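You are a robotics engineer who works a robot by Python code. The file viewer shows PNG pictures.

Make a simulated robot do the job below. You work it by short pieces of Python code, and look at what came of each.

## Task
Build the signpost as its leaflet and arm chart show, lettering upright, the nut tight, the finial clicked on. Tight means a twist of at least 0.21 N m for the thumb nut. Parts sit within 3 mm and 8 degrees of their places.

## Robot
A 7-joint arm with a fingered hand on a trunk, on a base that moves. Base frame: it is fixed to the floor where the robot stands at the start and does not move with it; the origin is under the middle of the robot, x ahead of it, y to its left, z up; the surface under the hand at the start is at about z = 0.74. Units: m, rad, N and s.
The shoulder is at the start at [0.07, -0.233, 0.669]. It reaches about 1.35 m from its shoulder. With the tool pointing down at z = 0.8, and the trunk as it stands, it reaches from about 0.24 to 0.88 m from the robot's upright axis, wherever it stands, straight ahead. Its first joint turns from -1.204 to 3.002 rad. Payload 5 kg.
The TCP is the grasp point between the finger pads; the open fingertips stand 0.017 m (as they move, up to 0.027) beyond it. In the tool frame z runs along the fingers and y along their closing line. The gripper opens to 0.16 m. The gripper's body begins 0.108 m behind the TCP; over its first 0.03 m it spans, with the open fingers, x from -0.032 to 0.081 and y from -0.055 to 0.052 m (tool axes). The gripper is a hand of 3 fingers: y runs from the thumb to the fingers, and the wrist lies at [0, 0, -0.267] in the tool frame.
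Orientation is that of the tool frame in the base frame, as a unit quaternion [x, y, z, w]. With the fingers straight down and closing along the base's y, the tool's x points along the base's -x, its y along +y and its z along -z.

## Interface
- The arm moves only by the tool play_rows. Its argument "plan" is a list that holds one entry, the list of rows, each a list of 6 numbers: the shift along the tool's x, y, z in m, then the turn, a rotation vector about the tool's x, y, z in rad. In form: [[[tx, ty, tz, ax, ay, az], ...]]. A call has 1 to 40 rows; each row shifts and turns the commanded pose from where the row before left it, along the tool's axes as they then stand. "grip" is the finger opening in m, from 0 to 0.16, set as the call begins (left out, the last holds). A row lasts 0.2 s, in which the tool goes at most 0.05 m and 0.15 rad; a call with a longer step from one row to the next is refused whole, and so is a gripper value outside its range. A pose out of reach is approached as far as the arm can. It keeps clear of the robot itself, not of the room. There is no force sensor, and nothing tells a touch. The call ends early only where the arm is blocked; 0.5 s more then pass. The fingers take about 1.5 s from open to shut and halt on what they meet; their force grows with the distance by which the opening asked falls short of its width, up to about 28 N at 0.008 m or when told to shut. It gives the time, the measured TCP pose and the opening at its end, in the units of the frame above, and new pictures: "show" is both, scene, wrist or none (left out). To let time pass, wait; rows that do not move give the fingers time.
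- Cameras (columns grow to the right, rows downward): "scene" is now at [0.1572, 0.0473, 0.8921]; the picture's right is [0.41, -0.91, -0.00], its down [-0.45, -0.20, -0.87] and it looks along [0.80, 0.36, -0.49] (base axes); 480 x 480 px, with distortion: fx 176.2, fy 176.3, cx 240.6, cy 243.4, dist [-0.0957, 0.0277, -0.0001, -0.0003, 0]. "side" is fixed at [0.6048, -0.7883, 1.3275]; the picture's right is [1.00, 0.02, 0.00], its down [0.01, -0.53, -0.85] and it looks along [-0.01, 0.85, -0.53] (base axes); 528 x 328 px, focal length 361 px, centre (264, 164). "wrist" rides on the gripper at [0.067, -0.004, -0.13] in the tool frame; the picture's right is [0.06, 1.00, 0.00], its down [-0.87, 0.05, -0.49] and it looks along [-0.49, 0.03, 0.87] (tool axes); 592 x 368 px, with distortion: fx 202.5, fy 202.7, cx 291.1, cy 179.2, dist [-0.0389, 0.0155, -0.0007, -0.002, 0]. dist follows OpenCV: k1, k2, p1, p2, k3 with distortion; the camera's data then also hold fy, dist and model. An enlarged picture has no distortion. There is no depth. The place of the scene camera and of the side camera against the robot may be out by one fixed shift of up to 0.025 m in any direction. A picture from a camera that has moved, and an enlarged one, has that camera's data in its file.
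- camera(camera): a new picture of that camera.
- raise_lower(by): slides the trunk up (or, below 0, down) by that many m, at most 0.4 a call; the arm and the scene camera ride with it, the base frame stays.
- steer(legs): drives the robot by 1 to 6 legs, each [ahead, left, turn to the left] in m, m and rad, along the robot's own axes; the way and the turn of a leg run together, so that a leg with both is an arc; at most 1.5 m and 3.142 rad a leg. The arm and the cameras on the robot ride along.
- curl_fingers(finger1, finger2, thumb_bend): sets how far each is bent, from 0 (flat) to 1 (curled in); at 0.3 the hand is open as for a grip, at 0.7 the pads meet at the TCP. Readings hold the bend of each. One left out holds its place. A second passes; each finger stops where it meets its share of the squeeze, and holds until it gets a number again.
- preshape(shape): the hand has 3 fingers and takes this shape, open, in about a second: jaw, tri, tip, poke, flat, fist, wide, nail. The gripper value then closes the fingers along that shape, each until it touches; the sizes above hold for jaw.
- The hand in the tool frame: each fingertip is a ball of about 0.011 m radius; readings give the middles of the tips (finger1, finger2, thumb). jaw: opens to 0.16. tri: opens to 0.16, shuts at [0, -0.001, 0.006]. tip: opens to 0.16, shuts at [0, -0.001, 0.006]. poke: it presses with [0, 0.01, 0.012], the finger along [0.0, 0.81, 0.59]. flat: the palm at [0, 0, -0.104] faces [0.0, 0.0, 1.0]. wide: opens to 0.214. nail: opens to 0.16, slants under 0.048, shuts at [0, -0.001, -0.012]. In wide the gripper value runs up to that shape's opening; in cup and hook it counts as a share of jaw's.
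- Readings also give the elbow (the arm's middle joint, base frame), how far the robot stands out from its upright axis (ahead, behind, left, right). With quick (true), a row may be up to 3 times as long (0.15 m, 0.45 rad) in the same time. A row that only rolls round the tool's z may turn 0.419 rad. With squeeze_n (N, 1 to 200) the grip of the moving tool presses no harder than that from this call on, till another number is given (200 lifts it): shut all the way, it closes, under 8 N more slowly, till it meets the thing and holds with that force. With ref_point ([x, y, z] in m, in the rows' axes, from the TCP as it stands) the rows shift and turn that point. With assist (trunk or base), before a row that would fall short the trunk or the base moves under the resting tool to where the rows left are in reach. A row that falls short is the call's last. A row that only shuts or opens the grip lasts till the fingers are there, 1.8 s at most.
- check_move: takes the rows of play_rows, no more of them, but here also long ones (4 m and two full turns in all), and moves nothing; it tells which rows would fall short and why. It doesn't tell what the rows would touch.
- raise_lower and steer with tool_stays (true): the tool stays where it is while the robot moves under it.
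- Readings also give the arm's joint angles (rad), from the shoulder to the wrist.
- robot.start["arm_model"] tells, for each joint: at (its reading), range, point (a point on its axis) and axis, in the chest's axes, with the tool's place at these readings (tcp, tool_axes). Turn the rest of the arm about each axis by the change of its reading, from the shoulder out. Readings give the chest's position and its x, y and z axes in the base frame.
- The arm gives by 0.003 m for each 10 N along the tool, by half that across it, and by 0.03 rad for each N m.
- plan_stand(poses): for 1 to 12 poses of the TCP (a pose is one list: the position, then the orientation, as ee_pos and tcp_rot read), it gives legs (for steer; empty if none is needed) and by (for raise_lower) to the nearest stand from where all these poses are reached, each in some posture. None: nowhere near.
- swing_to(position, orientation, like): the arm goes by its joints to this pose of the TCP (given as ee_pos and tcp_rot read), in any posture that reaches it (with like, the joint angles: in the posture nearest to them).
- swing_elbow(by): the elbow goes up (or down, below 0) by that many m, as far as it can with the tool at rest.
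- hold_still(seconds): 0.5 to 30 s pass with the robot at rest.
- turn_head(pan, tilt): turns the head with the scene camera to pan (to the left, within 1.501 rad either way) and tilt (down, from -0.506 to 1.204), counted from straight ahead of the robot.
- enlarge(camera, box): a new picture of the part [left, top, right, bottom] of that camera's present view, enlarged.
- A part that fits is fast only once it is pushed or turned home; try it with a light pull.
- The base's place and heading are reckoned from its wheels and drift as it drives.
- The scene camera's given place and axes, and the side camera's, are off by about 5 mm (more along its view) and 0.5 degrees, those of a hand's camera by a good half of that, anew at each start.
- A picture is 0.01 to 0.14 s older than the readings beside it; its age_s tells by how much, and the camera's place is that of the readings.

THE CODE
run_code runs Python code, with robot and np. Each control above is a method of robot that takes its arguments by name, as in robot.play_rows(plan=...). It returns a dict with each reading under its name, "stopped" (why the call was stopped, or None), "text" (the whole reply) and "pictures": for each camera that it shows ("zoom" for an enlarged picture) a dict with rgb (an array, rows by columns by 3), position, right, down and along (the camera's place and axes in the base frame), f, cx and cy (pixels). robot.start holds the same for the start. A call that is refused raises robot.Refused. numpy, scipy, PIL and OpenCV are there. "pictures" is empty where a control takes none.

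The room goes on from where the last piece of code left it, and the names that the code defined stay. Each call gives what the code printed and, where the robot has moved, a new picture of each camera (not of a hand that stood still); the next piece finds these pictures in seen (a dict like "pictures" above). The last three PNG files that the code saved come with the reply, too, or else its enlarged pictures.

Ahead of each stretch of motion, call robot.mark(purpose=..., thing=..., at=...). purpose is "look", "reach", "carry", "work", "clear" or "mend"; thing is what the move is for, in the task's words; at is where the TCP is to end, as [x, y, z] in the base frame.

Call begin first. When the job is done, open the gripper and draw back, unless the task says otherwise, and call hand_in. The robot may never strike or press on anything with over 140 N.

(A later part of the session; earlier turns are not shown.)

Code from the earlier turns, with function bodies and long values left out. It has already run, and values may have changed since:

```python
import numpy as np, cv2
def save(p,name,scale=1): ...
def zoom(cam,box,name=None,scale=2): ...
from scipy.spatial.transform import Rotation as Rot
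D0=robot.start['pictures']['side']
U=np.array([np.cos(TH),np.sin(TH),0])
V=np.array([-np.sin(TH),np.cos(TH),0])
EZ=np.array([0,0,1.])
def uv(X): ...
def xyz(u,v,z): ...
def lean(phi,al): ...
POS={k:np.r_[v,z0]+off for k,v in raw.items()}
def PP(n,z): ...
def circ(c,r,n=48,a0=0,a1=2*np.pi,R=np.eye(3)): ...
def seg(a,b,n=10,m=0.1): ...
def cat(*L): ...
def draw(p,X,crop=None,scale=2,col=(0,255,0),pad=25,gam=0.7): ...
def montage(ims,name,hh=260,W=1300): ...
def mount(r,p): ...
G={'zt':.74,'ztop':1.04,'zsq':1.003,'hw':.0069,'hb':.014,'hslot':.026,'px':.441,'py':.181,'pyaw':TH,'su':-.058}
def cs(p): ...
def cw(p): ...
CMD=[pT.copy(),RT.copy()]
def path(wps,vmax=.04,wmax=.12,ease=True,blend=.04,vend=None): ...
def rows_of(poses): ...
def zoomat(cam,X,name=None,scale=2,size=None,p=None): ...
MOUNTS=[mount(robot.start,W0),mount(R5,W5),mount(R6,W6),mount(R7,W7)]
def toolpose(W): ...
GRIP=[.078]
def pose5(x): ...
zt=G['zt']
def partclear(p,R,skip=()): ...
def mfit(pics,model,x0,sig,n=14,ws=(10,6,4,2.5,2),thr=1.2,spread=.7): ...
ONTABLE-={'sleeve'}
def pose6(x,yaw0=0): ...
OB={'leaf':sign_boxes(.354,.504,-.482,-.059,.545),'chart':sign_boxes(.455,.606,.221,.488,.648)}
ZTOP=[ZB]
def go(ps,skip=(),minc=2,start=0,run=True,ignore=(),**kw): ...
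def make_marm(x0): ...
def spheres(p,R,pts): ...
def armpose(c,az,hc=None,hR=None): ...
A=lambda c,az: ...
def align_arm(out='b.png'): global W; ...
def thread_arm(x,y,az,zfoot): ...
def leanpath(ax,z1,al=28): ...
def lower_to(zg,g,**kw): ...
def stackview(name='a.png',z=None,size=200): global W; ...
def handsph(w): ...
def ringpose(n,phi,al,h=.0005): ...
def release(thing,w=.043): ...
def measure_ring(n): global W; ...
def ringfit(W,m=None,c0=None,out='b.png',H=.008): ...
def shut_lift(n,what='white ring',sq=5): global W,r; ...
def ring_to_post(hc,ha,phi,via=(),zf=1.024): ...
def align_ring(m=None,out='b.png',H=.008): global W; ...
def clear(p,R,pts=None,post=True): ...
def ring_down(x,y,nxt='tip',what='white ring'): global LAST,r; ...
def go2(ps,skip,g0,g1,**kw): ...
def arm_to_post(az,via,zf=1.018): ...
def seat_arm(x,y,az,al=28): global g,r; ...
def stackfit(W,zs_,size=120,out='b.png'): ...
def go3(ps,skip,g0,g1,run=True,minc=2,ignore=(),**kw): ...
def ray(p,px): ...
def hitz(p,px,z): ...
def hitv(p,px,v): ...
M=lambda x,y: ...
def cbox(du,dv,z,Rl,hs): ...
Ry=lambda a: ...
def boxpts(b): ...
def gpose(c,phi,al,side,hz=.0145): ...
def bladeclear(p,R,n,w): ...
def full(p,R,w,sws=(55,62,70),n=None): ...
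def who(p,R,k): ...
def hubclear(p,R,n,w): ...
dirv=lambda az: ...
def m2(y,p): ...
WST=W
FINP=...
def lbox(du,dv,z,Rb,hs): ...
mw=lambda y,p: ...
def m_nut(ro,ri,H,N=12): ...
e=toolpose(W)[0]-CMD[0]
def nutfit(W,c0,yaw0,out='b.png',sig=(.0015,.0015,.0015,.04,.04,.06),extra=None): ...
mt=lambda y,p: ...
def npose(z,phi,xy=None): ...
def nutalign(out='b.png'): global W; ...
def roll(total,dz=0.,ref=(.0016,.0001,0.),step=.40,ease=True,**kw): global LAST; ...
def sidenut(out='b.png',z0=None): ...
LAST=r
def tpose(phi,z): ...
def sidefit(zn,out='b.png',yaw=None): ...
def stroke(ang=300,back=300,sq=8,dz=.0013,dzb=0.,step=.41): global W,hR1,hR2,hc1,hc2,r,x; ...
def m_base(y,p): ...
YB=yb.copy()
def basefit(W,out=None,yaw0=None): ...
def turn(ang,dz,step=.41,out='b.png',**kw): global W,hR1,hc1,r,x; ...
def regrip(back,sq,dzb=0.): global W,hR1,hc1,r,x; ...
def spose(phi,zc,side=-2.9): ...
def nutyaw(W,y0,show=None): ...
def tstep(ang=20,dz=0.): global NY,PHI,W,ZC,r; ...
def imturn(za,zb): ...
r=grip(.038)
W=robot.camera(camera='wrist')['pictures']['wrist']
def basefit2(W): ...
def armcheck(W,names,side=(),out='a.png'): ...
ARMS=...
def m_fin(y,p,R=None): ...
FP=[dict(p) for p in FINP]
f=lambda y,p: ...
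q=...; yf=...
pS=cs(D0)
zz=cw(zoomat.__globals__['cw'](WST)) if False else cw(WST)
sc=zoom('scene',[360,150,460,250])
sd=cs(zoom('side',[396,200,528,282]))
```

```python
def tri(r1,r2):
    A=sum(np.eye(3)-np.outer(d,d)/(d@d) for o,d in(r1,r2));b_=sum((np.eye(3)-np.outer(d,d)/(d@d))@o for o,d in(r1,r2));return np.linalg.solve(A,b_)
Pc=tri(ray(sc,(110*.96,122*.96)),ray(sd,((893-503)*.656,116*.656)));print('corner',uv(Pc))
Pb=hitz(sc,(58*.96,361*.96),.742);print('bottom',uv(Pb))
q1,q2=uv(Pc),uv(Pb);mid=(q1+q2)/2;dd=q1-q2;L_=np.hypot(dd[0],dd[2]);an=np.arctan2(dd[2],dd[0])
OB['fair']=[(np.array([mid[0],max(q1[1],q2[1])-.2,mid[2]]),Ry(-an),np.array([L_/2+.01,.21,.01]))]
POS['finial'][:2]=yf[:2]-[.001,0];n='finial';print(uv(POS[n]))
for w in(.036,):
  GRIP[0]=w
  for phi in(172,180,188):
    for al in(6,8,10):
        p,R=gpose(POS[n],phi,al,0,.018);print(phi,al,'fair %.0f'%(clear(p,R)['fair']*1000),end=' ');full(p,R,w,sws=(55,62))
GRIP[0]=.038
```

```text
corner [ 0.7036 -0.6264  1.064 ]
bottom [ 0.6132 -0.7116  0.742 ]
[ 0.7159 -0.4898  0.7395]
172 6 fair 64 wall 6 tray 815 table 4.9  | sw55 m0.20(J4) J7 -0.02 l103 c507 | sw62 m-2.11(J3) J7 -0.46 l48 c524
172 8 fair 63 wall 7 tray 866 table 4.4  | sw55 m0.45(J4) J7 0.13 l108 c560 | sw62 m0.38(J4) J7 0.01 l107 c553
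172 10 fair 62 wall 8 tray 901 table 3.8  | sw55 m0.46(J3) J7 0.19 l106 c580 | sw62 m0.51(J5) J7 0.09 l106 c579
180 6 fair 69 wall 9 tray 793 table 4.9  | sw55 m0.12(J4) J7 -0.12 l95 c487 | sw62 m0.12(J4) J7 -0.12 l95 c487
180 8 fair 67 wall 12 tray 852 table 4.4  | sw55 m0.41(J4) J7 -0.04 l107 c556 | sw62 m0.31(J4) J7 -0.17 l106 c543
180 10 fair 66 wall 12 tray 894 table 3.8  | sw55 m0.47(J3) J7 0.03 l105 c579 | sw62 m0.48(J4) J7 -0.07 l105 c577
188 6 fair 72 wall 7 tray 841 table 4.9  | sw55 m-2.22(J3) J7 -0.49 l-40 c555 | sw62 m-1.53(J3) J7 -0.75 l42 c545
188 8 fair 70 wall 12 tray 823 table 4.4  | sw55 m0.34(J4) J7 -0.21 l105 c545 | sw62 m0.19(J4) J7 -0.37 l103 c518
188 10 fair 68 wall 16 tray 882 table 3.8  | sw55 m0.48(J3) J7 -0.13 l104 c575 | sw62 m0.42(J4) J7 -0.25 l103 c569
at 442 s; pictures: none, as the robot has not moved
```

```python
FC=np.array([0,.0035,.0045]);ZTOP[0]=1.029
def fpose(c,phi,al): R=lean(phi,al);return np.array(c)-R@FC,R
pg,Rg=fpose(POS[n]+[0,0,.024],183,9)
robot.mark(purpose='reach',thing='finial',at=[float(v) for v in pg])
ps=path([(CMD[0]+[0,0,.05],lean(106,0)),(xyz(.59,-.04,1.08),lean(135,3)),(xyz(.68,-.33,.96),lean(172,8)),(pg+[0,0,.085]-.004*U,Rg),(pg+[0,0,.04]-.001*U,Rg)],vmax=.045,wmax=.14,blend=.02,vend=.012)
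print(robot.check_move(plan=[rows_of(ps)])['text'][:400])
r=go3(ps,[n],.038,.036,minc=3,squeeze_n=8);assert r
def finfit(W,c0,sig=(.002,.002,.0003,.002,.002),out='b.png',side=True,tilt0=(0,0)):
    pw=cw(zoomat('wrist',c0+[0,0,.018],p=cw(W),size=100));pw['rgb']=(255*(pw['rgb']/255.)**.45).astype(np.uint8)
    g=lambda y,p:m_fin(np.r_[y,yf[2:6]],p)
    y,q=mfit([pw],g,[*c0,*tilt0],sig,n=10,ws=(14,8,4,2.5,2));c,R=pose5(y);tp,tR=toolpose(W)
    print('finial foot',c,'tilt',np.degrees(y[3:]),q,'ball in tool',tR.T@(c+R@[0,0,yf[3]]-tp),'foot in tool',tR.T@(c-tp),'axis',tR.T@R[:,2])
    ims=[draw(pw,g(y,pw)[0],False,gam=1)]
    if side: p=cs(zoomat('side',c0+[0,0,.018],p=cs(D0)));ims.append(draw(p,g(y,p)[0],True,pad=45,scale=4,gam=.5))
    montage(ims,out,hh=420,W=1500);return y
W=robot.camera(camera='wrist')['pictures']['wrist'];MOUNTS.append(mount(LAST,W));e=toolpose(W)[0]-CMD[0];print(e*1000)
y=finfit(W,POS[n].copy())
```

```text
every row is in reach
fingertips at the last pose, as now bent (base frame): [[0.779, -0.31, 0.8], [0.808, -0.302, 0.806], [0.809, -0.365, 0.804]]
rows 20 margin 0.13 J5 row 4 err 0.0001 {'leaf': (73, 4), 'chart': (142, 0), 'tray': (473, 0), 'plates': (152, 19), 'fair': (52, 17), 'wall': (14, 19), 'post': (13, 0)} end q [ 1.48  0.8  -2.15  0.62 -0.93  0.47 -0.02] sw 55
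Traceback (most recent call last):
  File "code217", line 7, in <module>
    r=go3(ps,[n],.038,.036,minc=3,squeeze_n=8);assert r
  File "code115", line 10, in go3
    c={k:v*1000 for k,v in clear(pp,RR,fkb(o[i][0],Bof(LAST))[2] if pp is p else None).items()};a=partclear(pp,RR,skip);c['part']=a[1];b=stackclear(pp,RR);c['stack']=b[1]
                                                                                                  ~~~~~~~~~^^^^^^^^^^^^
  File "code52", line 15, in partclear
    k=min(o,key=o.get);return k,int(o[k]*1000)
ValueError: min() iterable argument is empty
at 442 s; pictures: scene, wrist, side
```

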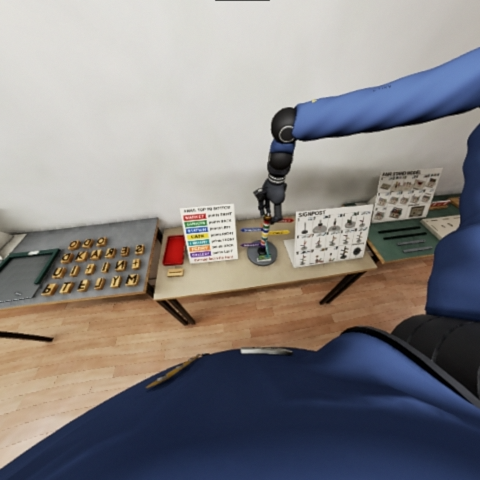

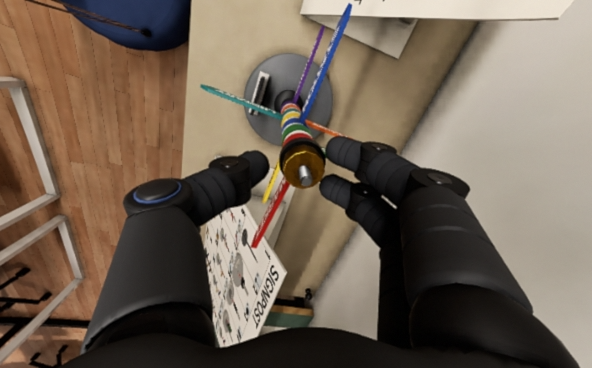

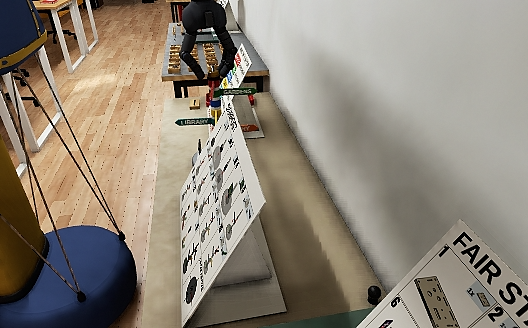

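```python
import inspect
_pc=partclear
def partclear(p,R,skip=()):
    return _pc(p,R,skip) if (ONTABLE-set(skip)) else ('none',999)
GRIP[0]=.038
print(n,pg,Rg,len(ps))
for p,R in ps: print(np.round(p,4),np.round(uv(p),3),np.round(R[:,2],2))
r=go3(ps,[n],.038,.036,minc=3,run=False)
print(ZTOP)
```

```text
finial [ 0.8023 -0.3338  0.768 ] [[-0.954  -0.2588  0.1511]
 [-0.2556  0.9659  0.0405]
 [-0.1564 -0.     -0.9877]] 20
[0.4389 0.1774 1.0485] [0.466 0.082 1.048] [ 0.03  0.01 -1.  ]
[0.4473 0.172  1.0783] [0.473 0.075 1.078] [ 0. -0. -1.]
[0.4842 0.1483 1.079 ] [0.504 0.044 1.079] [ 0.01 -0.01 -1.  ]
[0.5215 0.1245 1.0794] [0.536 0.013 1.079] [ 0.02 -0.02 -1.  ]
[0.5587 0.1007 1.0797] [ 0.567 -0.018  1.08 ] [ 0.03 -0.03 -1.  ]
[0.591  0.0734 1.0754] [ 0.593 -0.051  1.075] [ 0.05 -0.03 -1.  ]
[0.6112 0.0376 1.0592] [ 0.606 -0.09   1.059] [ 0.06 -0.03 -1.  ]
[0.6312 0.0017 1.0429] [ 0.618 -0.13   1.043] [ 0.08 -0.02 -1.  ]
[ 0.6513 -0.0342  1.0267] [ 0.63  -0.169  1.027] [ 0.09 -0.02 -1.  ]
[ 0.6714 -0.07    1.0104] [ 0.642 -0.208  1.01 ] [ 0.1  -0.01 -0.99]
[ 0.6915 -0.1059  0.9942] [ 0.654 -0.247  0.994] [ 0.11 -0.01 -0.99]
[ 0.7116 -0.1418  0.978 ] [ 0.667 -0.287  0.978] [ 0.13  0.   -0.99]
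[ 0.7315 -0.1776  0.9615] [ 0.679 -0.326  0.961] [ 0.14  0.01 -0.99]
[ 0.7467 -0.2121  0.9386] [ 0.686 -0.363  0.939] [ 0.14  0.02 -0.99]
[ 0.7611 -0.2463  0.9147] [ 0.693 -0.399  0.915] [ 0.14  0.02 -0.99]
[ 0.7756 -0.2805  0.8908] [ 0.7   -0.436  0.891] [ 0.15  0.03 -0.99]
[ 0.7901 -0.3148  0.8668] [ 0.707 -0.472  0.867] [ 0.15  0.04 -0.99]
[ 0.799  -0.3342  0.8431] [ 0.712 -0.493  0.843] [ 0.15  0.04 -0.99]
[ 0.8006 -0.3342  0.8197] [ 0.714 -0.493  0.82 ] [ 0.15  0.04 -0.99]
[ 0.8014 -0.334   0.808 ] [ 0.714 -0.493  0.808] [ 0.15  0.04 -0.99]
rows 20 margin 0.13 J5 row 4 err 0.0001 {'leaf': (73, 4), 'chart': (142, 0), 'tray': (473, 0), 'plates': (152, 19), 'fair': (52, 17), 'wall': (14, 19), 'post': (13, 0)} end q [ 1.48  0.8  -2.15  0.62 -0.93  0.47 -0.02] sw 55
  {'leaf': (72, 4), 'chart': (138, 0), 'tray': (467, 0), 'plates': (152, 19), 'fair': (52, 17), 'wall': (14, 19), 'post': (13, 0), 'part': (999, 0, 'none'), 'stack': (2, 0, 'stack')}
NOT RUN 2
[1.029]
at 442 s; pictures: none, as the robot has not moved
```

```python
robot.mark(purpose='reach',thing='finial',at=[float(x) for x in pg])
GRIP[0]=.038
r=go3(ps,[n],.038,.038,minc=1,squeeze_n=8)
def finfit(y0=None,name='a.png',sig=(.004,.004,.001,.01,.01),size=100,side=False):
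    y0=np.r_[POS['finial'],0,0] if y0 is None else np.array(y0)
    W0=robot.camera(camera='wrist')['pictures']['wrist']
    Z=cw(zoomat('wrist',y0[:3]+[0,0,.018],size=size,p=cw(W0)))
    g=lambda y,p:m_fin(np.r_[y,yf[2:6]],p)
    return W0,Z,g
W0,Z,g=finfit()
save(Z,'a.png',2)
```

```text
rows 20 margin 0.13 J5 row 4 err 0.0001 {'leaf': (72, 4), 'chart': (141, 0), 'tray': (473, 0), 'plates': (152, 19), 'fair': (52, 17), 'wall': (14, 19), 'post': (14, 0)} end q [ 1.48  0.8  -2.15  0.62 -0.93  0.47 -0.02] sw 55
  {'leaf': (71, 4), 'chart': (138, 0), 'tray': (467, 0), 'plates': (152, 19), 'fair': (52, 17), 'wall': (14, 19), 'post': (14, 0), 'part': (999, 0, 'none'), 'stack': (3, 0, 'stack')}
t 446.6 stopped None pos [0.8, -0.3373, 0.8085] uv [ 0.7124 -0.4963  0.8085] rot [-0.129, 0.989, 0.012, 0.078] grip 0.0384
 q [ 1.492  0.815 -2.138  0.648 -0.937  0.454 -0.016] margin 0.43 J3 sw 56 chest [-0.252, 0.244, 1.3687] base [-0.2572, 0.2538, 0.214]
 err mm [-1.3657 -3.2847  0.5244] rot mrad [ 3.6929  0.1565 -2.1103] tips [[0.0153, 0.0295, 0.0061], [-0.0155, 0.03, 0.0057], [0.0003, -0.031, 0.0047]]
at 447 s; pictures: scene, wrist, side, a.png
```

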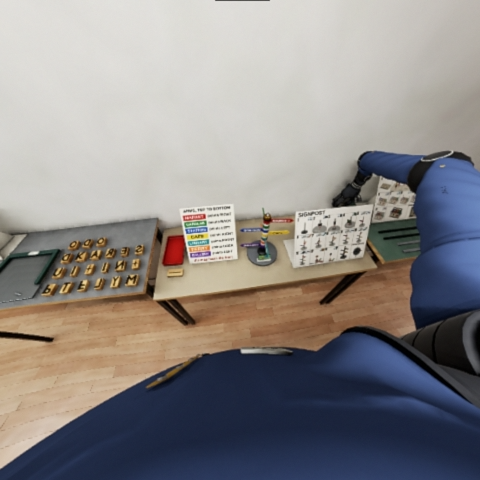

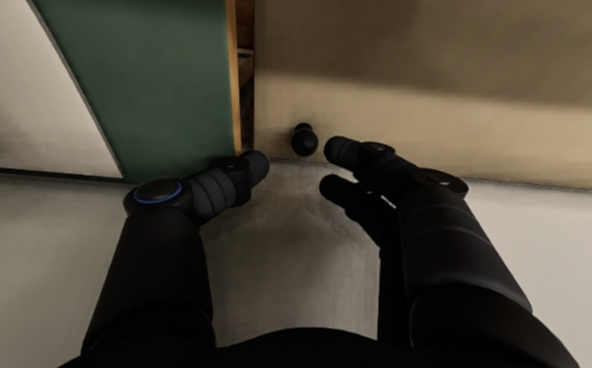

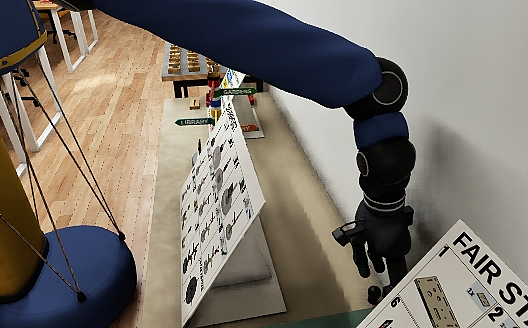

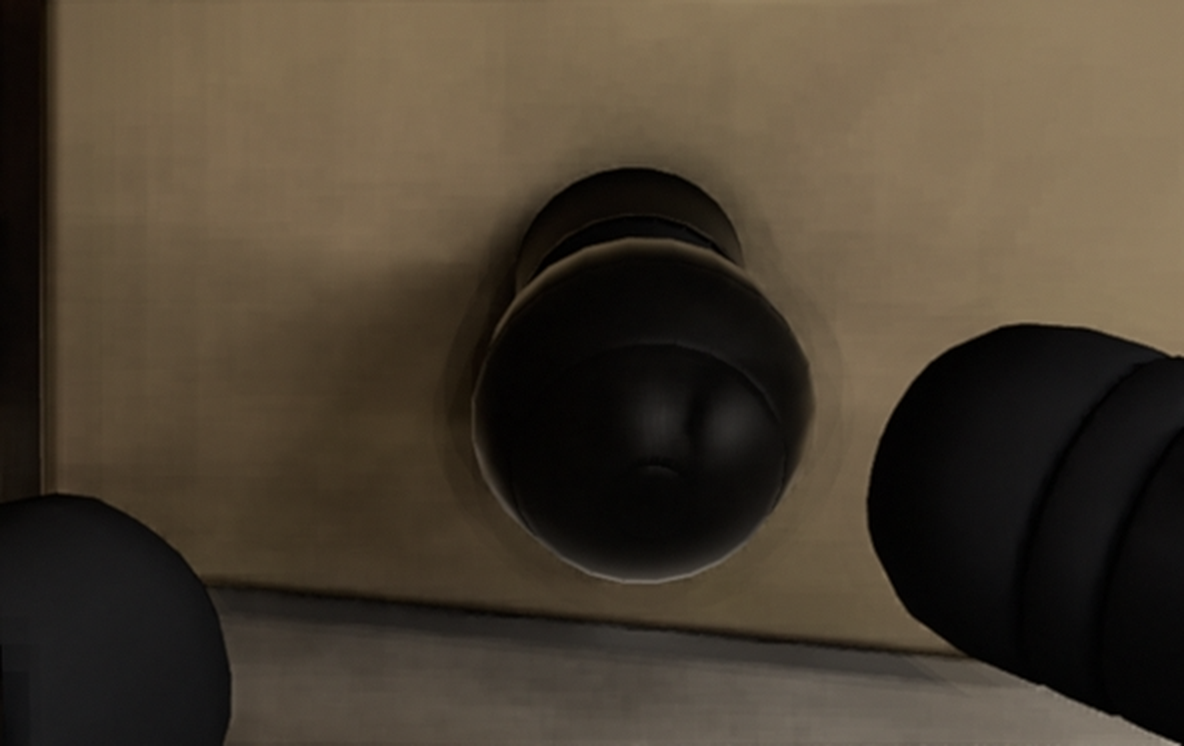

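```python
def finfit(y0,out='a.png',sig=(.003,.003,.001,.005,.005),size=100,W=None):
    W=robot.camera(camera='wrist')['pictures']['wrist'] if W is None else W
    tp,tR=toolpose(W)
    Z=cw(zoomat('wrist',np.array(y0[:3])+[0,0,.018],size=size,p=cw(W)))
    g=lambda y,p:m_fin(np.r_[y,yf[2:6]],p)
    x,q=mfit([Z],g,y0,sig,n=8,ws=(14,8,4,2.5,2));c,R=pose5(x)
    b=c+R@[0,0,yf[3]]
    print('foot',x[:3],'tilt',np.degrees(x[3:5]),q,'\n ball',b,'ball in tool',tR.T@(b-tp),'foot in tool',tR.T@(c-tp),'axis',tR.T@R[:,2],'tool',tp)
    if out: cv2.imwrite(out,draw(Z,g(x,Z)[0],False,gam=.45)[:,:,::-1])
    return x,tR.T@(b-tp),tR.T@(c-tp),tR.T@R[:,2]
xf,bt,ft,at_=finfit(np.r_[POS['finial'],0,0])
```

```text
foot [ 0.7998 -0.3273  0.743 ] tilt [ 0.8386 -1.8374] (0.5423125155173143, 0.7317073170731707) 
 ball [ 0.799  -0.3277  0.767 ] ball in tool [0.0058 0.0083 0.0417] foot in tool [0.0087 0.0084 0.0655] axis [-0.1216 -0.0038 -0.9926] tool [ 0.8004 -0.336   0.809 ]
at 447 s; pictures: a.png
```

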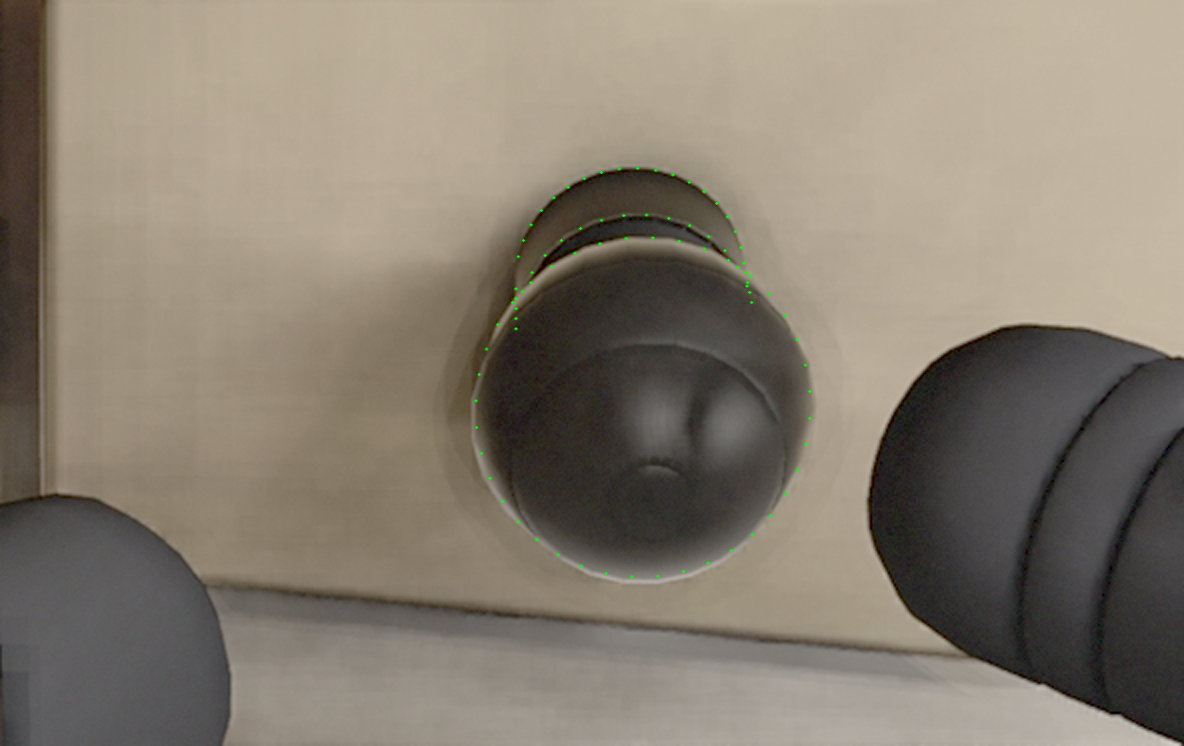

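```python
W=robot.camera(camera='wrist')['pictures']['wrist'];tp,tR=toolpose(W)
Zw=cw(zoomat('wrist',POS['finial']+[0,0,.018],size=100,p=cw(W)))
Zs=cs(zoomat('side',POS['finial']+[0,0,.03],p=cs(D0)))
gm=lambda y,p:m_fin(np.r_[y[0],y[1],zt,0,0,y[2:6]],p)
x,q=mfit([Zw],gm,np.r_[.801,-.3275,yf[2:6]],(.002,.002,.0005,.002,.0005,.001),n=8,ws=(14,8,4,2.5,2));print(x,q)
b=np.r_[x[:2],zt+x[3]];print('ball in tool',tR.T@(b-tp))
tips=np.array(LAST['fingertips']);Tw=[tp+tR@t for t in tips]
montage([draw(Zw,gm(x,Zw)[0],True,gam=.45,pad=60),draw(Zs,np.vstack([gm(x,Zs)[0]]+Tw),False,gam=.5)],'a.png',hh=600,W=1600)
```

```text
[ 0.8013 -0.3267  0.0127  0.0227  0.0097  0.0129] (0.4128916328868155, 0.6951219512195121)
ball in tool [0.0041 0.0087 0.0468]
at 447 s; pictures: a.png
```

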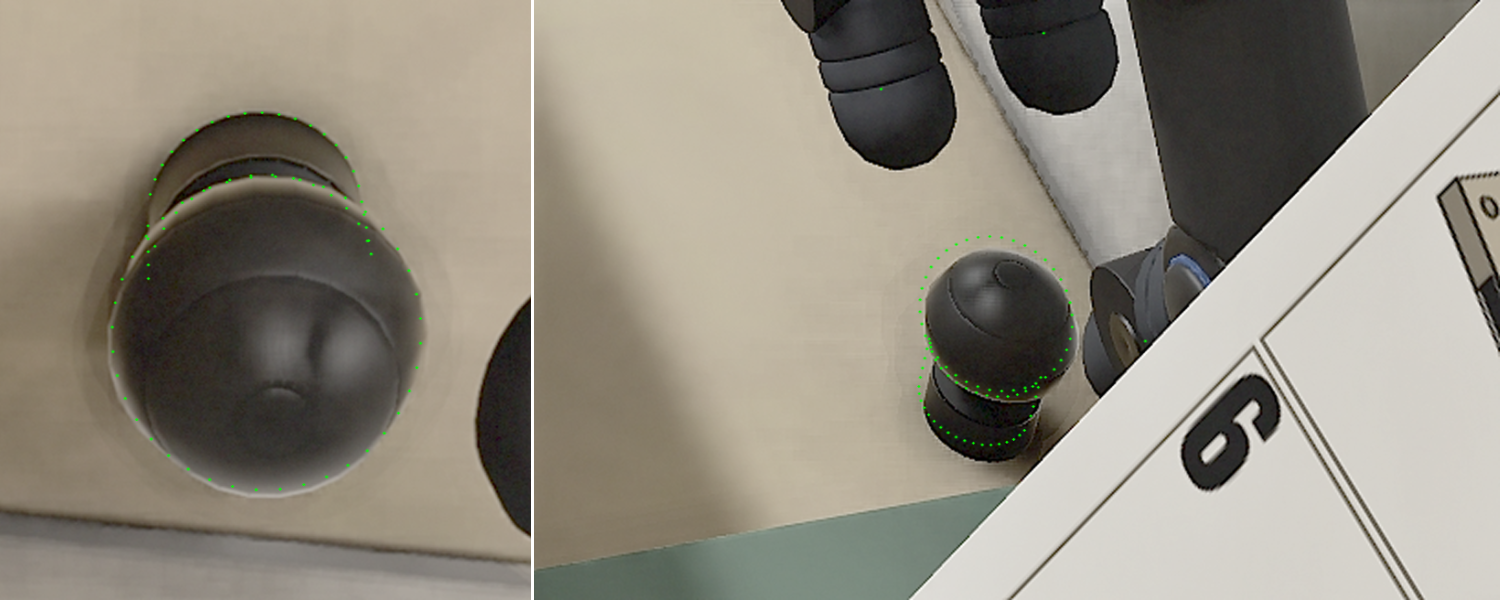

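```python
bw=np.array([.8003,-.3272,zt+.0245])
e=np.array(LAST['ee_pos'])-CMD[0];off=tp-np.array(LAST['ee_pos']);print(e,off)
pg=bw-tR@np.array(FC)-off-e*.5;Rg=CMD[1].copy();print(pg)
robot.mark(purpose='reach',thing='finial',at=[float(x) for x in pg])
ps=path([(np.r_[pg[:2]+[-.0005,0],pg[2]+.02],Rg),(pg,Rg)],vmax=.014,blend=.01,vend=.004)
r=go(ps,[n],minc=3)
if r: xf,bt,ft,at_=finfit(np.r_[bw-[0,0,.024],0,0],sig=(.002,.002,.002,.005,.005),size=130)
```

```text
[-0.0014 -0.0033  0.0005] [0.0004 0.0013 0.0005]
[ 0.8008 -0.3304  0.7677]
rows 5 margin 0.43 J3 row 4 err 0.0001 {'leaf': (99, 0), 'chart': (579, 4), 'tray': (907, 4), 'plates': (140, 4), 'fair': (60, 0), 'wall': (14, 4), 'post': (415, 4)} end q [ 1.41  0.77 -2.14  0.58 -0.88  0.48  0.  ] sw 53
 parts ('none', 999) 0 stack ('arm270@0.90', 441) 1
t 448.0 stopped None pos [0.8017, -0.3257, 0.7773] uv [ 0.7165 -0.4853  0.7773] rot [-0.127, 0.988, -0.008, 0.083] grip 0.0356
 q [ 1.433  0.784 -2.119  0.616 -0.899  0.412  0.005] margin 0.45 J3 sw 55 chest [-0.2564, 0.2486, 1.3679] base [-0.2573, 0.2539, 0.214]
 err mm [0.8862 4.7338 9.6437] rot mrad [-34.2233 -15.0536  -9.0226] tips [[0.0153, 0.0295, 0.0061], [-0.0155, 0.03, 0.0057], [0.0004, -0.0258, 0.0037]]
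foot [ 0.7999 -0.3294  0.7437] tilt [ 0.5897 -1.9995] (0.6345321133862394, 0.6585365853658537) 
 ball [ 0.7991 -0.3297  0.7676] ball in tool [ 0.006  -0.0007  0.0081] foot in tool [0.009  0.0002 0.0319] axis [-0.1246 -0.0401 -0.9914] tool [ 0.8033 -0.3275  0.7766]
at 448 s; pictures: scene, wrist, side, a.png
```

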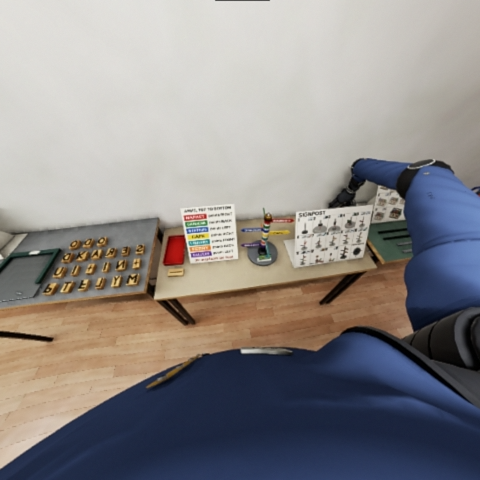

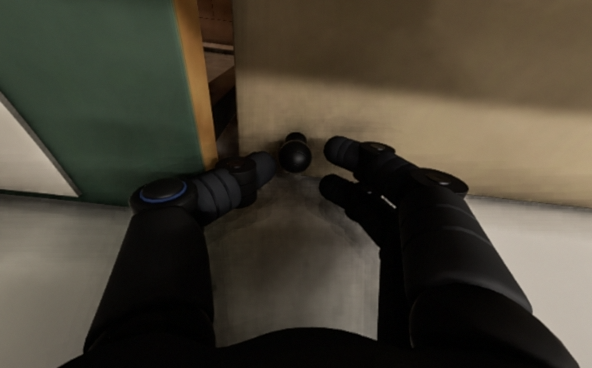

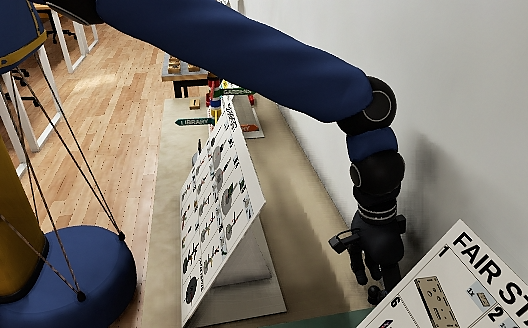

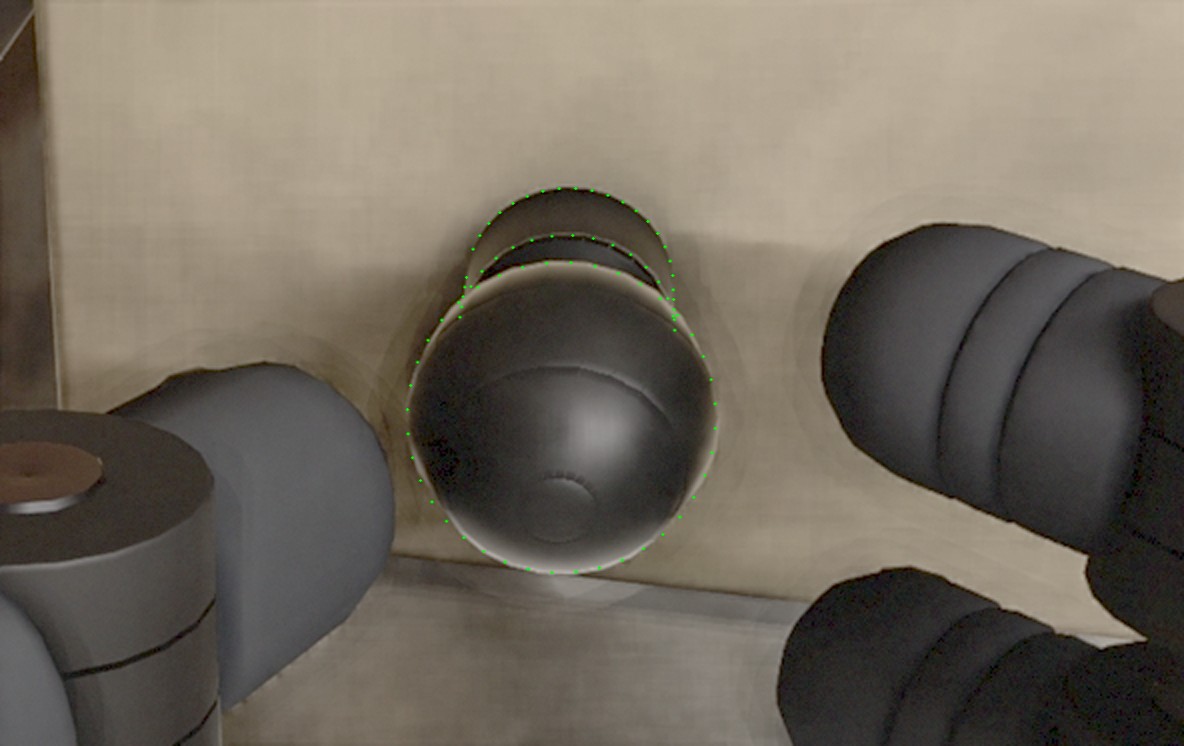

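```python
Wb=robot.camera(camera='wrist')['pictures']['wrist'];tpb,tRb=toolpose(Wb)
Z1=zoom('wrist',[60,60,330,260]);Z2=zoom('side',[330,230,460,328])
g_=lambda p:(255*(p['rgb']/255.)**.5).astype(np.uint8)
montage([g_(Z1),g_(Z2)],'a.png',hh=600,W=2000)
print(OB)
```

```text
{'leaf': [(array([ 0.429 , -0.2705,  0.8715]), array([[ 0.4954,  0.    , -0.8686],
       [ 0.    ,  1.    ,  0.    ],
       [ 0.8686,  0.    ,  0.4954]]), array([0.1514, 0.2115, 0.003 ])), (array([ 0.4772, -0.27  ,  0.8342]), array([[ 0.9606, -0.    , -0.2781],
       [ 0.    ,  1.    , -0.    ],
       [ 0.2781,  0.    ,  0.9606]]), array([0.03 , 0.135, 0.105]))], 'chart': [(array([0.5316, 0.3483, 0.8715]), array([[ 0.4976,  0.0332, -0.8667],
       [-0.0165,  0.9995,  0.0288],
       [ 0.8672,  0.    ,  0.4979]]), array([0.1525, 0.132 , 0.003 ])), (array([0.5782, 0.3468, 0.8342]), array([[ 0.96  ,  0.0332, -0.2779],
       [-0.0318,  0.9995,  0.0092],
       [ 0.2781,  0.    ,  0.9606]]), array([0.03 , 0.08 , 0.105]))], 'tray': [(array([0.545, 0.58 , 0.75 ]), array([[1., 0., 0.],
       [0., 1., 0.],
       [0., 0., 1.]]), array([0.117, 0.08 , 0.014])), (array([0.409, 0.562, 0.748]), array([[1., 0., 0.],
       [0., 1., 0.],
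       [0., 0., 1.]]), array([0.021, 0.045, 0.01 ]))], 'plates': [(array([ 0.451, -0.27 ,  0.741]), array([[1., 0., 0.],
       [0., 1., 0.],
       [0., 0., 1.]]), array([0.095, 0.212, 0.002])), (array([0.5521, 0.3476, 0.741 ]), array([[ 0.9995,  0.0332,  0.    ],
       [-0.0332,  0.9995,  0.    ],
       [ 0.    ,  0.    ,  1.    ]]), array([0.095, 0.132, 0.002]))], 'fair': [(array([ 0.6584, -0.8264,  0.903 ]), array([[ 0.2705, -0.    , -0.9627],
       [ 0.    ,  1.    , -0.    ],
       [ 0.9627,  0.    ,  0.2705]]), array([0.1773, 0.21  , 0.01  ]))]}
at 448 s; pictures: a.png
```

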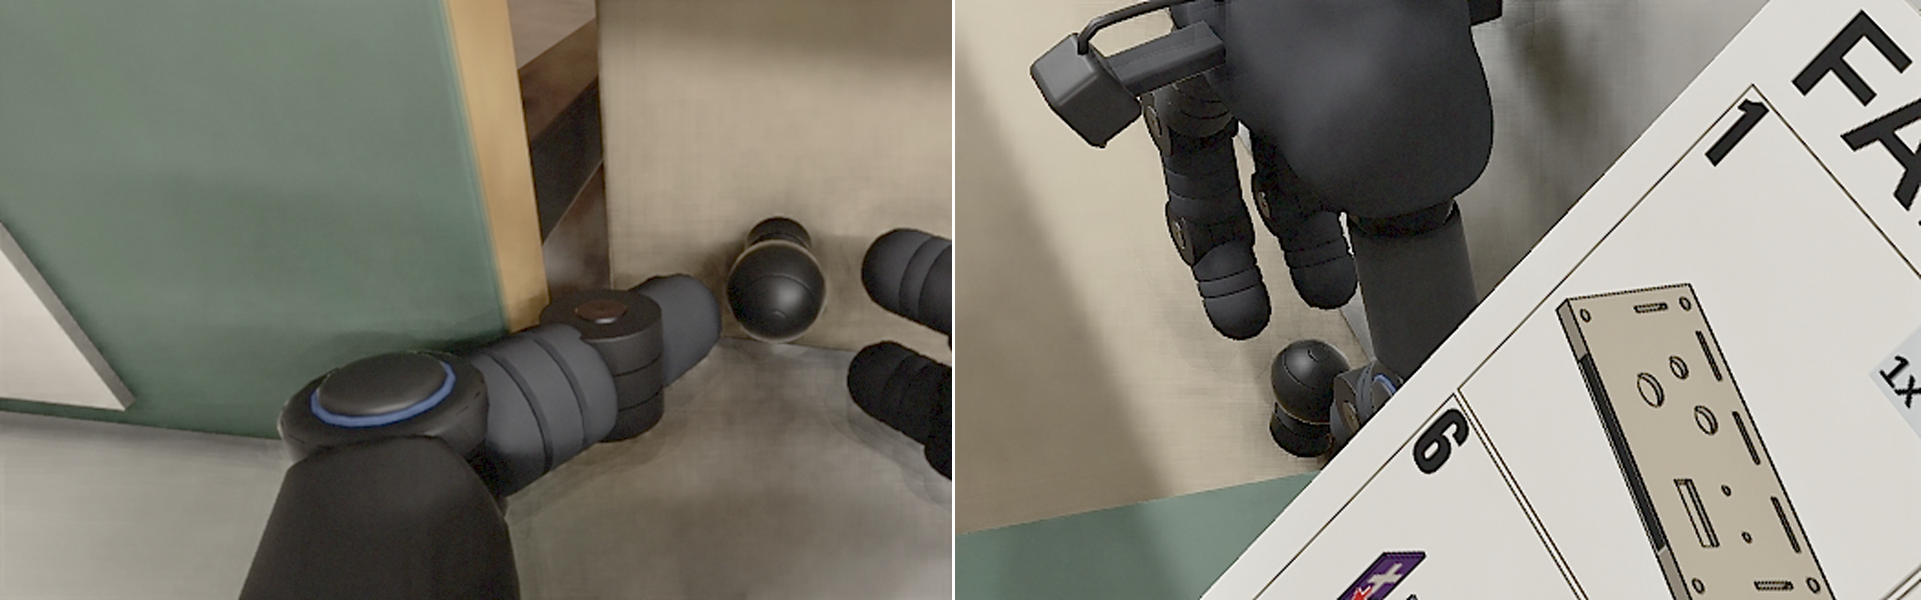

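```python
Zg=cs(zoom('side',[260,270,380,328]))
montage([cv2.resize(g_(W),None,fx=2,fy=2),cv2.resize(g_(Wb),None,fx=2,fy=2)],'a.png',hh=736,W=2400);save(Zg,'b.png',2);print(Zg['rgb'].shape)
```

```text
(328, 528, 3)
at 448 s; pictures: b.png
```

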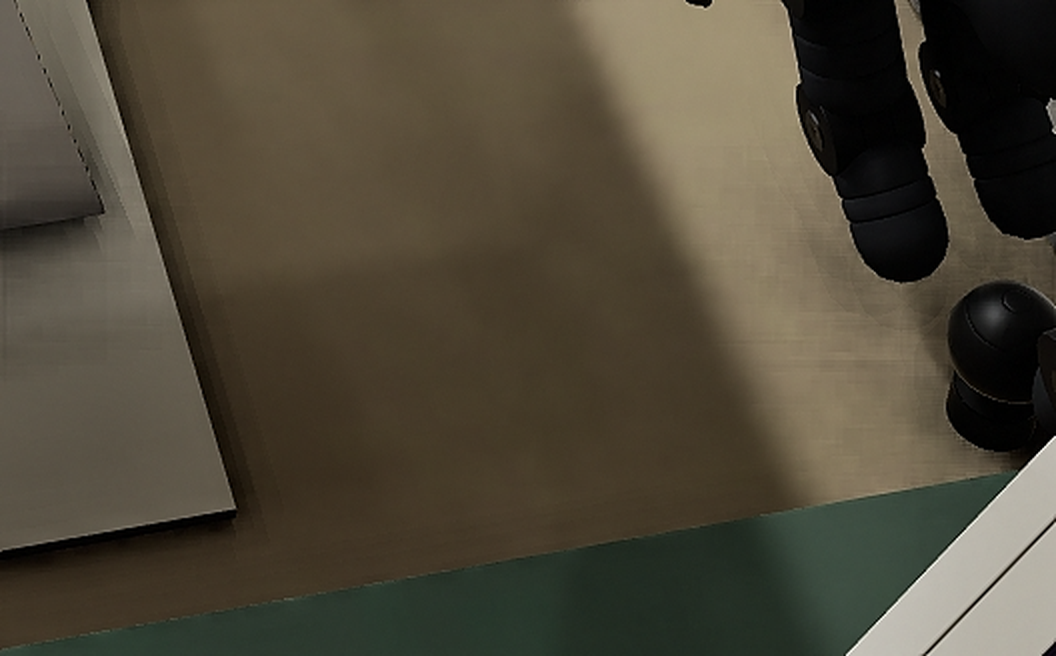

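```python
Zq=cw(zoom('wrist',[60,0,330,200]))
im=Zq['rgb'].astype(float);gr=(im[:,:,1]-im[:,:,0])
pts=[]
for v in range(10,270,10):
    row=gr[v];us=np.where((row[150:400]>0)&(row[151:401]<=0))[0]+150
    if len(us):
        u=us[0];pts.append((u+row[u]/(row[u]-row[u+1]),v))
pts=np.array(pts);print(pts[[0,5,10,15,20,-1]])
k=np.polyfit(pts[:,1],pts[:,0],1);a=[(np.polyval(k,v),v) for v in(10,260)]
for z in(.74,.75,.76,.77,.78,.79):
    print(z,'wrist',[np.round(uv(hitz(Zq,p_,z))[:2],4) for p_ in a],'side',[np.round(uv(hitz(Zg,p_,z))[:2],4) for p_ in((5,323),(505,236))])
save(Zq,'b.png',1)
```

```text
[[253.75    10.    ]
 [263.75    60.    ]
 [273.6    110.    ]
 [283.4286 160.    ]
 [293.4286 210.    ]
 [303.1667 260.    ]]
0.74 wrist [array([ 0.6344, -0.5713]), array([ 0.7231, -0.5721])] side [array([ 0.4927, -0.5032]), array([ 0.7124, -0.5046])]
0.75 wrist [array([ 0.6344, -0.5662]), array([ 0.7172, -0.567 ])] side [array([ 0.4915, -0.5098]), array([ 0.7074, -0.5112])]
0.76 wrist [array([ 0.6343, -0.5611]), array([ 0.7114, -0.5618])] side [array([ 0.4902, -0.5164]), array([ 0.7025, -0.5178])]
0.77 wrist [array([ 0.6343, -0.5561]), array([ 0.7055, -0.5567])] side [array([ 0.489, -0.523]), array([ 0.6975, -0.5244])]
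0.78 wrist [array([ 0.6342, -0.551 ]), array([ 0.6997, -0.5516])] side [array([ 0.4877, -0.5296]), array([ 0.6926, -0.531 ])]
0.79 wrist [array([ 0.6341, -0.5459]), array([ 0.6938, -0.5464])] side [array([ 0.4865, -0.5362]), array([ 0.6876, -0.5376])]
at 448 s; pictures: b.png
```

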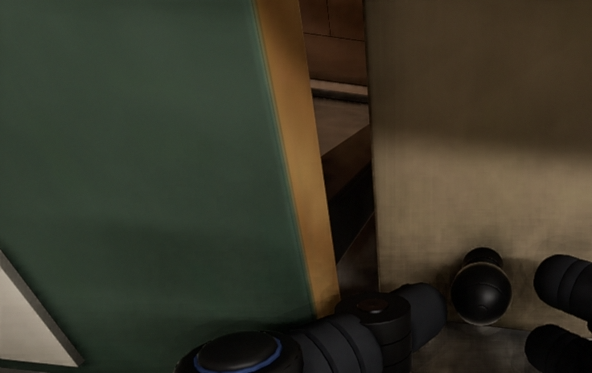

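```python
OB['green']=[(np.array([.5,-.5426-.4,.7976-.016]),np.eye(3),np.array([.26,.4,.016]))]
for w_ in(.038,.028):
    GRIP[0]=w_;print(w_,{k:round(v*1000,1) for k,v in clear(tpb,tRb).items()},'cmd',round(clear(CMD[0],CMD[1])['green']*1000,1),'hover',round(clear(tp,tR)['green']*1000,1))
GRIP[0]=.038
print(np.round(handsph(.038),3))
bw=np.array([.8000,-.3285,zt+.0245])
def slean(phi,al,be): # be>0: wrist toward the fingers' side
    return lean(phi,al)@Rot.from_rotvec([np.radians(be),0,0]).as_matrix()
print(slean(183,9,15)[:,2]@V)
for phi in(170,183,195):
  for al in(9,14):
    for be in(8,12,16,20,24):
        R=slean(phi,al,be);p=bw-R@FC;c=clear(p,R);S=spheres(p,R,None)
        print(phi,al,be,{k:int(c[k]*1000) for k in('green','wall','leaf','fair')},'table',int((S[:,2]-S[:,3]-zt).min()*1000))
```

```text
0.038 {'leaf': np.float64(112.9), 'chart': np.float64(652.6), 'tray': np.float64(921.7), 'plates': np.float64(145.7), 'fair': np.float64(71.6), 'green': np.float64(0.1), 'wall': np.float64(10.8), 'post': np.float64(537.2)} cmd -5.9 hover 5.8
0.028 {'leaf': np.float64(112.9), 'chart': np.float64(652.6), 'tray': np.float64(923.7), 'plates': np.float64(145.9), 'fair': np.float64(73.1), 'green': np.float64(4.0), 'wall': np.float64(10.6), 'post': np.float64(539.1)} cmd -5.5 hover 10.6
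[[ 0.016  0.03   0.006  0.01 ]
 [ 0.016  0.046 -0.019  0.013]
 [ 0.016  0.053 -0.061  0.014]
 [ 0.016  0.038 -0.105  0.015]
 [ 0.016  0.05  -0.04   0.014]
 [ 0.016  0.046 -0.083  0.015]
 [-0.016  0.03   0.006  0.01 ]
 [-0.016  0.046 -0.019  0.013]
 [-0.016  0.053 -0.061  0.014]
 [-0.016  0.038 -0.105  0.015]
 [-0.016  0.05  -0.04   0.014]
 [-0.016  0.046 -0.083  0.015]
 [ 0.    -0.031  0.005  0.012]
 [ 0.    -0.041 -0.021  0.015]
 [ 0.    -0.064 -0.06   0.017]
 [ 0.    -0.038 -0.105  0.016]
 [ 0.    -0.052 -0.04   0.016]
 [ 0.    -0.051 -0.082  0.016]
 [ 0.    -0.022 -0.135  0.033]
 [ 0.    -0.022 -0.155  0.033]
 [ 0.     0.    -0.135  0.033]
 [ 0.     0.    -0.155  0.033]
 [ 0.     0.02  -0.135  0.033]
 [ 0.     0.02  -0.155  0.033]
 [-0.035 -0.011 -0.133  0.009]
 [-0.035 -0.011 -0.15   0.009]
 [-0.035  0.    -0.133  0.009]
 [-0.035  0.    -0.15   0.009]
 [-0.035  0.011 -0.133  0.009]
 [-0.035  0.011 -0.15   0.009]
 [ 0.072 -0.004 -0.135  0.016]
 [ 0.086 -0.004 -0.158  0.016]
 [ 0.05   0.    -0.14   0.01 ]
 [ 0.     0.    -0.195  0.033]
 [ 0.     0.    -0.23   0.035]
 [ 0.     0.    -0.267  0.044]]
-0.250556165559004
170 9 8 {'green': 0, 'wall': 6, 'leaf': 110, 'fair': 67} table 5
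170 9 12 {'green': 3, 'wall': 5, 'leaf': 108, 'fair': 71} table 4
170 9 16 {'green': 5, 'wall': 5, 'leaf': 107, 'fair': 76} table 2
170 9 20 {'green': 8, 'wall': 4, 'leaf': 106, 'fair': 81} table 0
170 9 24 {'green': 12, 'wall': 3, 'leaf': 107, 'fair': 87} table 0
170 14 8 {'green': 1, 'wall': 8, 'leaf': 96, 'fair': 65} table 4
170 14 12 {'green': 3, 'wall': 7, 'leaf': 94, 'fair': 70} table 3
170 14 16 {'green': 6, 'wall': 6, 'leaf': 93, 'fair': 75} table 1
170 14 20 {'green': 9, 'wall': 5, 'leaf': 92, 'fair': 80} table 0
170 14 24 {'green': 12, 'wall': 4, 'leaf': 93, 'fair': 85} table -1
183 9 8 {'green': 0, 'wall': 14, 'leaf': 113, 'fair': 71} table 5
183 9 12 {'green': 1, 'wall': 14, 'leaf': 111, 'fair': 74} table 4
183 9 16 {'green': 4, 'wall': 13, 'leaf': 105, 'fair': 78} table 2
183 9 20 {'green': 7, 'wall': 13, 'leaf': 100, 'fair': 82} table 0
183 9 24 {'green': 10, 'wall': 13, 'leaf': 96, 'fair': 86} table 0
183 14 8 {'green': 0, 'wall': 14, 'leaf': 98, 'fair': 67} table 4
183 14 12 {'green': 1, 'wall': 13, 'leaf': 98, 'fair': 71} table 3
183 14 16 {'green': 3, 'wall': 13, 'leaf': 93, 'fair': 74} table 1
183 14 20 {'green': 6, 'wall': 12, 'leaf': 87, 'fair': 79} table 0
183 14 24 {'green': 10, 'wall': 12, 'leaf': 83, 'fair': 83} table -1
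195 9 8 {'green': 0, 'wall': 18, 'leaf': 114, 'fair': 78} table 5
195 9 12 {'green': 1, 'wall': 19, 'leaf': 111, 'fair': 80} table 4
195 9 16 {'green': 4, 'wall': 19, 'leaf': 107, 'fair': 82} table 2
195 9 20 {'green': 7, 'wall': 19, 'leaf': 102, 'fair': 85} table 0
195 9 24 {'green': 10, 'wall': 18, 'leaf': 97, 'fair': 89} table 0
195 14 8 {'green': -1, 'wall': 19, 'leaf': 93, 'fair': 73} table 4
195 14 12 {'green': 0, 'wall': 19, 'leaf': 89, 'fair': 75} table 3
195 14 16 {'green': 3, 'wall': 19, 'leaf': 84, 'fair': 77} table 1
195 14 20 {'green': 6, 'wall': 18, 'leaf': 81, 'fair': 80} table 0
195 14 24 {'green': 9, 'wall': 17, 'leaf': 77, 'fair': 84} table -1
at 448 s; pictures: none, as the robot has not moved
```

```python
bw=np.array([.7998,-.3288,.7652]);FC=np.array([0,.003,.005])
off=np.array([.0004,.0013,.0005])
Rg=slean(183,9,16);pg=bw-Rg@FC-off
GRIP[0]=.032
print(clear(pg+off,Rg));S=spheres(pg+off,Rg,None);print('table',(S[:,2]-S[:,3]-zt).min())
Rm=slean(183,9,6)
ps=path([(CMD[0]+[0,.0005,.018],Rm),(pg+[0,0,.014],Rg),(pg,Rg)],vmax=.012,wmax=.08,blend=.006,vend=.004)
for p,R in ps:
    S=spheres(p+off,R,None);print(np.round(p,4),int(clear(p+off,R)['green']*1000),'ball',np.round((np.linalg.norm(S[[0,6,12],:3]-bw,axis=1)-.0235)*1000,1))
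r=go(ps,[n],run=False)
```

```text
{'leaf': np.float64(0.10584246175598272), 'chart': np.float64(0.5914249483259674), 'tray': np.float64(0.9079024202048851), 'plates': np.float64(0.13873580956958245), 'fair': np.float64(0.07922827277598836), 'green': np.float64(0.006921232245751606), 'wall': np.float64(0.014177796164286003), 'post': np.float64(0.4859480292638086)}
table 0.004786316856654982
[ 0.8008 -0.3303  0.7725] 1 ball [5.8 8.3 5.5]
[ 0.8008 -0.33    0.7823] 4 ball [ 6.1 10.2  8.9]
[ 0.8003 -0.3305  0.7853] 8 ball [ 5.7  9.7 11.7]
[ 0.7995 -0.3312  0.7847] 11 ball [ 4.3  7.4 13. ]
[ 0.7989 -0.3318  0.7811] 10 ball [ 3.2  5.1 12. ]
[ 0.7989 -0.3318  0.7739] 7 ball [4.  4.6 8.7]
[ 0.7989 -0.3318  0.7703] 6 ball [5.1 5.1 7.5]
rows 7 margin 0.38 J3 row 4 err 0.0001 {'leaf': (105, 2), 'chart': (551, 6), 'tray': (898, 6), 'plates': (137, 6), 'fair': (69, 0), 'green': (0, 0), 'wall': (13, 1), 'post': (404, 6)} end q [ 1.48  0.8  -2.18  0.81 -0.88  0.1   0.15] sw 54
 parts ('none', 999) 0 stack ('arm270@0.99', 383) 6
NOT RUN, worst clearance -0.09419580923629434
at 448 s; pictures: none, as the robot has not moved
```

```python
robot.mark(purpose='mend',thing='finial',at=[float(x) for x in pg])
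r=go(ps,[n],start=1,minc=2,grip=.032)
if r: xf,bt,ft,at_=finfit(np.r_[bw-[0,0,.024],0,0],sig=(.002,.002,.002,.005,.005),size=130)
```

```text
rows 7 margin 0.38 J3 row 4 err 0.0001 {'leaf': (105, 2), 'chart': (551, 6), 'tray': (898, 6), 'plates': (137, 6), 'fair': (69, 0), 'green': (0, 0), 'wall': (13, 1), 'post': (404, 6)} end q [ 1.48  0.8  -2.18  0.81 -0.88  0.1   0.15] sw 54
 parts ('none', 999) 0 stack ('arm270@0.99', 383) 6
t 450.1 stopped None pos [0.7979, -0.3334, 0.7711] uv [ 0.7111 -0.492   0.7711] rot [-0.117, 0.98, -0.128, 0.094] grip 0.0323
 q [ 1.478  0.824 -2.135  0.84  -0.906  0.052  0.134] margin 0.43 J3 sw 57 chest [-0.2521, 0.2443, 1.3685] base [-0.2572, 0.2538, 0.214]
 err mm [-1.0385 -1.6176  0.8361] rot mrad [-1.2683  1.7987 -2.3788] tips [[0.0153, 0.027, 0.0067], [-0.0142, 0.0261, 0.0058], [0.0003, -0.028, 0.0054]]
foot [ 0.7999 -0.3281  0.7416] tilt [-0.6213 -1.8336] (0.4087257624982855, 0.6707317073170732) 
 ball [ 0.7992 -0.3279  0.7656] ball in tool [-0.0012  0.0062  0.003 ] foot in tool [0.0019 0.0123 0.0259] axis [-0.1275 -0.2555 -0.9584] tool [ 0.7986 -0.3333  0.7699]
at 450 s; pictures: scene, wrist, side, a.png
```

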